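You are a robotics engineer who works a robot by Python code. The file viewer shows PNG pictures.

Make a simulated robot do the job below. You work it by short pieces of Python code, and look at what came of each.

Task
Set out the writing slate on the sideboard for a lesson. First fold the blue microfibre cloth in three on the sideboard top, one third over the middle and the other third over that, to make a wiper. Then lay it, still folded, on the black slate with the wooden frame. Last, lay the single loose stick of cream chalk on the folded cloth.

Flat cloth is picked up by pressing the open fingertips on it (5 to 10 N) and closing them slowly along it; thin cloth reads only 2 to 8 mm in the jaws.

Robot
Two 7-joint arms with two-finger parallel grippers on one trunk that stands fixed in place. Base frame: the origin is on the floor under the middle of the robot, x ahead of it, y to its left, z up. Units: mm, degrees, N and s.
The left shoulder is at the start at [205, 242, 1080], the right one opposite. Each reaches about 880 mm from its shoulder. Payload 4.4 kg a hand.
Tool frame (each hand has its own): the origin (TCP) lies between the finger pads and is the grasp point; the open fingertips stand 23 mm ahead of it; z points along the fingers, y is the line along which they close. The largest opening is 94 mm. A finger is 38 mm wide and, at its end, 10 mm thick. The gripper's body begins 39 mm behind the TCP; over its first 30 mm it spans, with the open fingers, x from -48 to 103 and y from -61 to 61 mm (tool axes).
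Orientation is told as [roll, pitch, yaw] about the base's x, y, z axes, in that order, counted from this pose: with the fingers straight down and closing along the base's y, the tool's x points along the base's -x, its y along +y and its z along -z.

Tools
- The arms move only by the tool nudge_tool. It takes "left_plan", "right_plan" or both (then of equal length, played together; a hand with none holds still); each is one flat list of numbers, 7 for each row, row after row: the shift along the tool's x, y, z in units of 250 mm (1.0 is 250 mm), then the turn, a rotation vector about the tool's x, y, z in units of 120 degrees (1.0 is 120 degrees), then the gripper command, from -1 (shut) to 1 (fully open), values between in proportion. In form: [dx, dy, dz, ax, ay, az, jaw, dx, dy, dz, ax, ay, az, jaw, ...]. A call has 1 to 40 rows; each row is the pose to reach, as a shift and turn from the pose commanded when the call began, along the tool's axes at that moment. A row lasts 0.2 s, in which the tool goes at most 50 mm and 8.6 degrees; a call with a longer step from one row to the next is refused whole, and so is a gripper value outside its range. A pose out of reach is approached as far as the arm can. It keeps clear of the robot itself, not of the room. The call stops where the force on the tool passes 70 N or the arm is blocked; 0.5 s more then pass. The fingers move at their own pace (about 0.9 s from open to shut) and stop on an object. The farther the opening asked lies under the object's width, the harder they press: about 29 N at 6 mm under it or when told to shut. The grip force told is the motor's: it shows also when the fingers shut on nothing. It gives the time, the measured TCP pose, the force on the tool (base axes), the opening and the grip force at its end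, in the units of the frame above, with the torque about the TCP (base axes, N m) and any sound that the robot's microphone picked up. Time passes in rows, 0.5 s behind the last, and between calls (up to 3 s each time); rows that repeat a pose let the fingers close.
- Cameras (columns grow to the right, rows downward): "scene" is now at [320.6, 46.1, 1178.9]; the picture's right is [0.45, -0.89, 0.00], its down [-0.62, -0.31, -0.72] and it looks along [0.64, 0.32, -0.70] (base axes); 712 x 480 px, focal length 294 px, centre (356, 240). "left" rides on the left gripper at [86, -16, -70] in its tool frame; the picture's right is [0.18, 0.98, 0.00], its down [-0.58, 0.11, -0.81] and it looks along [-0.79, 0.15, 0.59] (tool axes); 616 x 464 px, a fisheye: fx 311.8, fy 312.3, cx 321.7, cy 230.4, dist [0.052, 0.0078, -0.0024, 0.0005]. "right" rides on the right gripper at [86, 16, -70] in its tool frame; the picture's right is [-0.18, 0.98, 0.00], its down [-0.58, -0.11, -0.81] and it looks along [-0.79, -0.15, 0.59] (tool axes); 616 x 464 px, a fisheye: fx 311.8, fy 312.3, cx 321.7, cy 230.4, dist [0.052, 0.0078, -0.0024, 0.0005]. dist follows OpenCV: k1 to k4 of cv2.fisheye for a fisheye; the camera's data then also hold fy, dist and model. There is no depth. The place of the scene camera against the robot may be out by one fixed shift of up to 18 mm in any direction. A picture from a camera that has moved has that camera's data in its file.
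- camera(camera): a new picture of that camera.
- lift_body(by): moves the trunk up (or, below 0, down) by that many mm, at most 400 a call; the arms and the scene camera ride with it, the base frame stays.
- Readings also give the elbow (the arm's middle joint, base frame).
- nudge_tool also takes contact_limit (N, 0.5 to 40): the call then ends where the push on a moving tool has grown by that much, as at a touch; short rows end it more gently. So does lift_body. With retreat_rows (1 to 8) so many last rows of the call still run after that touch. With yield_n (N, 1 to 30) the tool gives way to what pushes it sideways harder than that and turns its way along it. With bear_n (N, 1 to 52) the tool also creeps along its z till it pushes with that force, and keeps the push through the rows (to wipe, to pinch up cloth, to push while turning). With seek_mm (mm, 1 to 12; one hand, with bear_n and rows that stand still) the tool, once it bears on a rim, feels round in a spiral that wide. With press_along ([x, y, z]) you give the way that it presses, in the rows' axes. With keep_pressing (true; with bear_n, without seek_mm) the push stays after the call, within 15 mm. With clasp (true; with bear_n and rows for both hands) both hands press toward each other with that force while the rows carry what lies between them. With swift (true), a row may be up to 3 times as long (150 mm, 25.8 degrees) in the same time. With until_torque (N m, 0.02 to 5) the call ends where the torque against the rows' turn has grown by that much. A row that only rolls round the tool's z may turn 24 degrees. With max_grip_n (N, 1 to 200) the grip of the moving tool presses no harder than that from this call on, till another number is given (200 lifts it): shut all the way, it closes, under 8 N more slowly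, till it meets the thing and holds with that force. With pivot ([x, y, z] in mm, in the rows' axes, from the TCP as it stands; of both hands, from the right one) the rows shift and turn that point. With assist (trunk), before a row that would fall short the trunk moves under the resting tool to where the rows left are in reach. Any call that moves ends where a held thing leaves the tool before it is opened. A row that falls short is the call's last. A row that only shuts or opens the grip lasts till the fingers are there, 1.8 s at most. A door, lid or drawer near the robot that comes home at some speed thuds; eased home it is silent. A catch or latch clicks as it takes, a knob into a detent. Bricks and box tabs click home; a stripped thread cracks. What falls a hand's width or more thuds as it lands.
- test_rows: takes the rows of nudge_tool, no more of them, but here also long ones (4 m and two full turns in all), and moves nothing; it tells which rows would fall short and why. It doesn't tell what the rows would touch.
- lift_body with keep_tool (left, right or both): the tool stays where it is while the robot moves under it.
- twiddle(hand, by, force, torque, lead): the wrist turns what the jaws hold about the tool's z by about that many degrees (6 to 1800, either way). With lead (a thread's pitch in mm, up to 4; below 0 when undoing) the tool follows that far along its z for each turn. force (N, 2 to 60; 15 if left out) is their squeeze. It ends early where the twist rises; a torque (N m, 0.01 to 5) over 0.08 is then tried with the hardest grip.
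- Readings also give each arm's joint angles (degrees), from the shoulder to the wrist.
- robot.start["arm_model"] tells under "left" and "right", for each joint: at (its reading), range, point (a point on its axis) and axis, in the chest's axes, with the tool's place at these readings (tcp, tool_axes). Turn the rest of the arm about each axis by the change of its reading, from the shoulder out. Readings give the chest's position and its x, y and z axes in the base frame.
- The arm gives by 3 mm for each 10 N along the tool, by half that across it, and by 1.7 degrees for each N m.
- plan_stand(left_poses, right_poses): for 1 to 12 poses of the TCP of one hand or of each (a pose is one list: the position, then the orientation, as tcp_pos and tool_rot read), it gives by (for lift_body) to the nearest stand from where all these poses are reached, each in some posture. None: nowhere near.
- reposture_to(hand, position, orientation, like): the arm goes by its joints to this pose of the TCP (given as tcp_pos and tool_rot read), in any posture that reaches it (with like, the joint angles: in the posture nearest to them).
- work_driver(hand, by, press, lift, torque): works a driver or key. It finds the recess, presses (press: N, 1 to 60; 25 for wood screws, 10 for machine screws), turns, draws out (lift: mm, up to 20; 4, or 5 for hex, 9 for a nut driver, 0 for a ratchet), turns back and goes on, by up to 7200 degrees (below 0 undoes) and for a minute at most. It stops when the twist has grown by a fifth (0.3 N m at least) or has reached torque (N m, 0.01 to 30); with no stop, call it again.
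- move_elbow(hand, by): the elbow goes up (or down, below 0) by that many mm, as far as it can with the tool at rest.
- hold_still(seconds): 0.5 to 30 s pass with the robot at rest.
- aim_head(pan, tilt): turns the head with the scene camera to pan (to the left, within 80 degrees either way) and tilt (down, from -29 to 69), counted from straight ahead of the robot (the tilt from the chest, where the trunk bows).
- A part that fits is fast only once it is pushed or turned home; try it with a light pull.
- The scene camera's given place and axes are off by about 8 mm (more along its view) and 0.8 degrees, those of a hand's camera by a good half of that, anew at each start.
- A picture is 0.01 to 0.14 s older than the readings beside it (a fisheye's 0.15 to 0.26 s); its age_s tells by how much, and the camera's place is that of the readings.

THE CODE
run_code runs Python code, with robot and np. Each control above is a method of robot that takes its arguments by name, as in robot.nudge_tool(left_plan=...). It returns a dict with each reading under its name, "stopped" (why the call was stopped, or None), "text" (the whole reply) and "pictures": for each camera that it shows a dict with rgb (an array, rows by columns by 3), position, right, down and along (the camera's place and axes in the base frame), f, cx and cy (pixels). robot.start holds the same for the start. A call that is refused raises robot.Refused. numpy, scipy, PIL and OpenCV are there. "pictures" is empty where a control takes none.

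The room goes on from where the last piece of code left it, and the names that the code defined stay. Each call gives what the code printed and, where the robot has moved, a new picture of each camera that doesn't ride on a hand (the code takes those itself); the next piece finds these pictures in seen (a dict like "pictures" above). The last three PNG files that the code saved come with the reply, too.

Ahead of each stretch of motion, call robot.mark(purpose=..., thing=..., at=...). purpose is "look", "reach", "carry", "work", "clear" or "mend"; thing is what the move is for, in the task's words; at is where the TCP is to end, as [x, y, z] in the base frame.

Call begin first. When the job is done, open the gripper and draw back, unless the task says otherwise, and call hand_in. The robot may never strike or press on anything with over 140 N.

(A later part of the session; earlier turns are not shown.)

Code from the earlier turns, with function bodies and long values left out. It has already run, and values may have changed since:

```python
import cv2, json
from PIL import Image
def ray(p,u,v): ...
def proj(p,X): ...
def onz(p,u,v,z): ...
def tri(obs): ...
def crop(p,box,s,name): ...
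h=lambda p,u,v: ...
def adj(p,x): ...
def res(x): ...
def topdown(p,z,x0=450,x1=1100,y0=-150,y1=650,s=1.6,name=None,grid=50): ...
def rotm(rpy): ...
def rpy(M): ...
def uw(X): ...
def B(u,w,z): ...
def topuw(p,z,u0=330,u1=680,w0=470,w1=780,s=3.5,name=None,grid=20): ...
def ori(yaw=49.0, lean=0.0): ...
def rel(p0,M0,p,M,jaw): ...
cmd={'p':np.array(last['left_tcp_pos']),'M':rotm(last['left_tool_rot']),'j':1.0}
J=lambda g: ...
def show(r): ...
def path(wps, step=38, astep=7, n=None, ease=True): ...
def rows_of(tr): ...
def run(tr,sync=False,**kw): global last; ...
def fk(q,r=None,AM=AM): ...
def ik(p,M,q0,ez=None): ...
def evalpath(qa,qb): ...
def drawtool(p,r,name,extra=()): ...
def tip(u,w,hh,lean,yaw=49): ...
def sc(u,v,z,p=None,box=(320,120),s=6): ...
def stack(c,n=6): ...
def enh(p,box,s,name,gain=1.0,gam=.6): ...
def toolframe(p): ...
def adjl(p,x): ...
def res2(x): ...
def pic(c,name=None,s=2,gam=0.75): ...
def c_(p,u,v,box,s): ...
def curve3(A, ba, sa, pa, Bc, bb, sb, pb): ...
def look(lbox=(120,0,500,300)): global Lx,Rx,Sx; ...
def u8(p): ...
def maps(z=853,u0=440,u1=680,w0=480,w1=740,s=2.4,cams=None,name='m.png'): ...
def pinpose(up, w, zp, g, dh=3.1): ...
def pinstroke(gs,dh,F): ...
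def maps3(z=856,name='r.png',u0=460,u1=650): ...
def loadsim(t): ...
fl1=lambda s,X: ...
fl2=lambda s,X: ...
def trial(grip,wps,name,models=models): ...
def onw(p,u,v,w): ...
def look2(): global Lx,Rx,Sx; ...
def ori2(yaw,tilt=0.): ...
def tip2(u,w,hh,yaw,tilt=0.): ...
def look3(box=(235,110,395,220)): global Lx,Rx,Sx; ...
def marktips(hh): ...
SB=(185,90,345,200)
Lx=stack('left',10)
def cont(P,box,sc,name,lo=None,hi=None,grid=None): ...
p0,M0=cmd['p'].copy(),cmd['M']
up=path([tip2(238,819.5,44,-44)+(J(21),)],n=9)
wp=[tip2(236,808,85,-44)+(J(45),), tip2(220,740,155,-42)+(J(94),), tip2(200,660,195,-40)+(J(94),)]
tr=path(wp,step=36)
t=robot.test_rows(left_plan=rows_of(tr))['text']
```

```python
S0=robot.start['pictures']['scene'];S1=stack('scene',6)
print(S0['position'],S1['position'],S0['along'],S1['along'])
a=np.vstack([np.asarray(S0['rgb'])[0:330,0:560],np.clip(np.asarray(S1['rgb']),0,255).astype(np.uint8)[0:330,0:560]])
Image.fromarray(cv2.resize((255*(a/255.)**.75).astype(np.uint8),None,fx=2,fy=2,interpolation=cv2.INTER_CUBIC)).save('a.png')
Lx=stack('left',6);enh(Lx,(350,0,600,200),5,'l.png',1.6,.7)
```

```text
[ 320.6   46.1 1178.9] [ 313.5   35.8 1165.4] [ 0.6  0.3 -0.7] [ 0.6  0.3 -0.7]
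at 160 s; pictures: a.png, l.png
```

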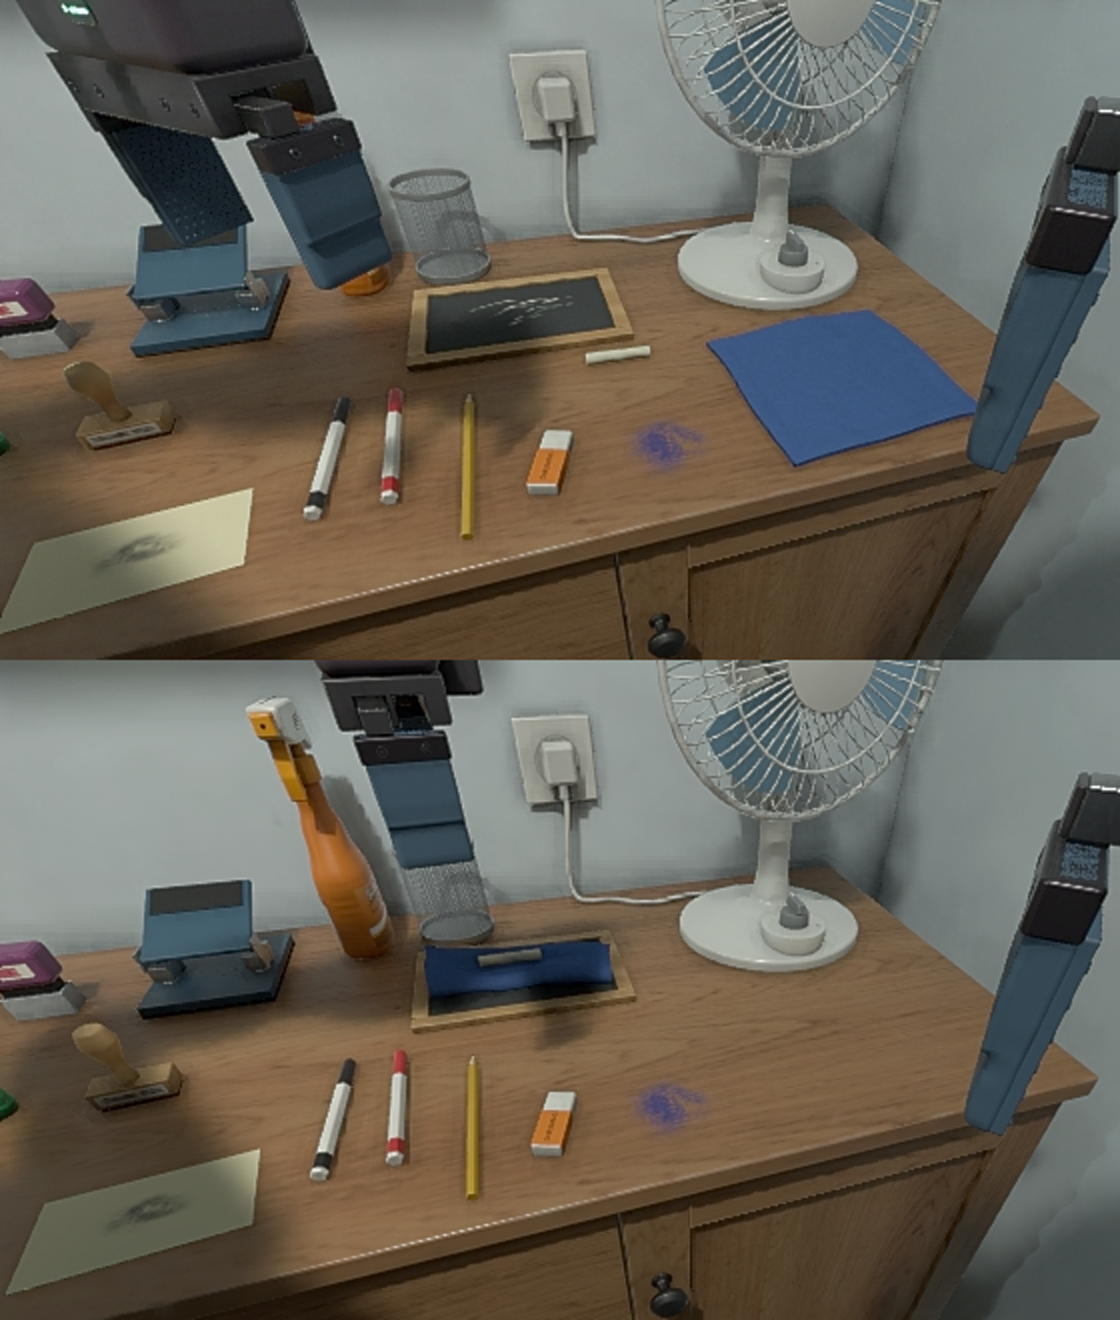

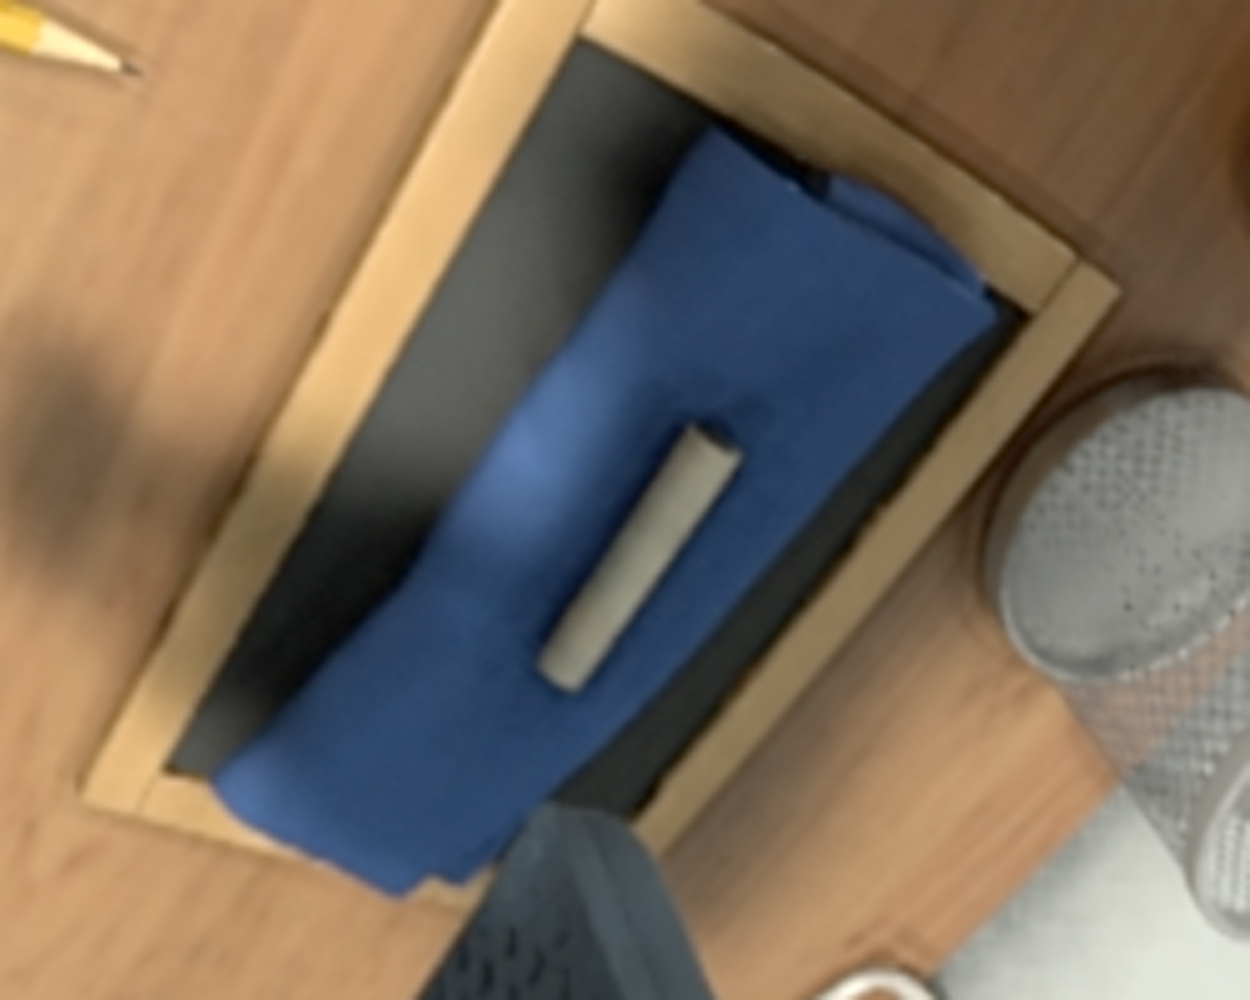

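Request:
hand_in()

```text
Handed in.
```

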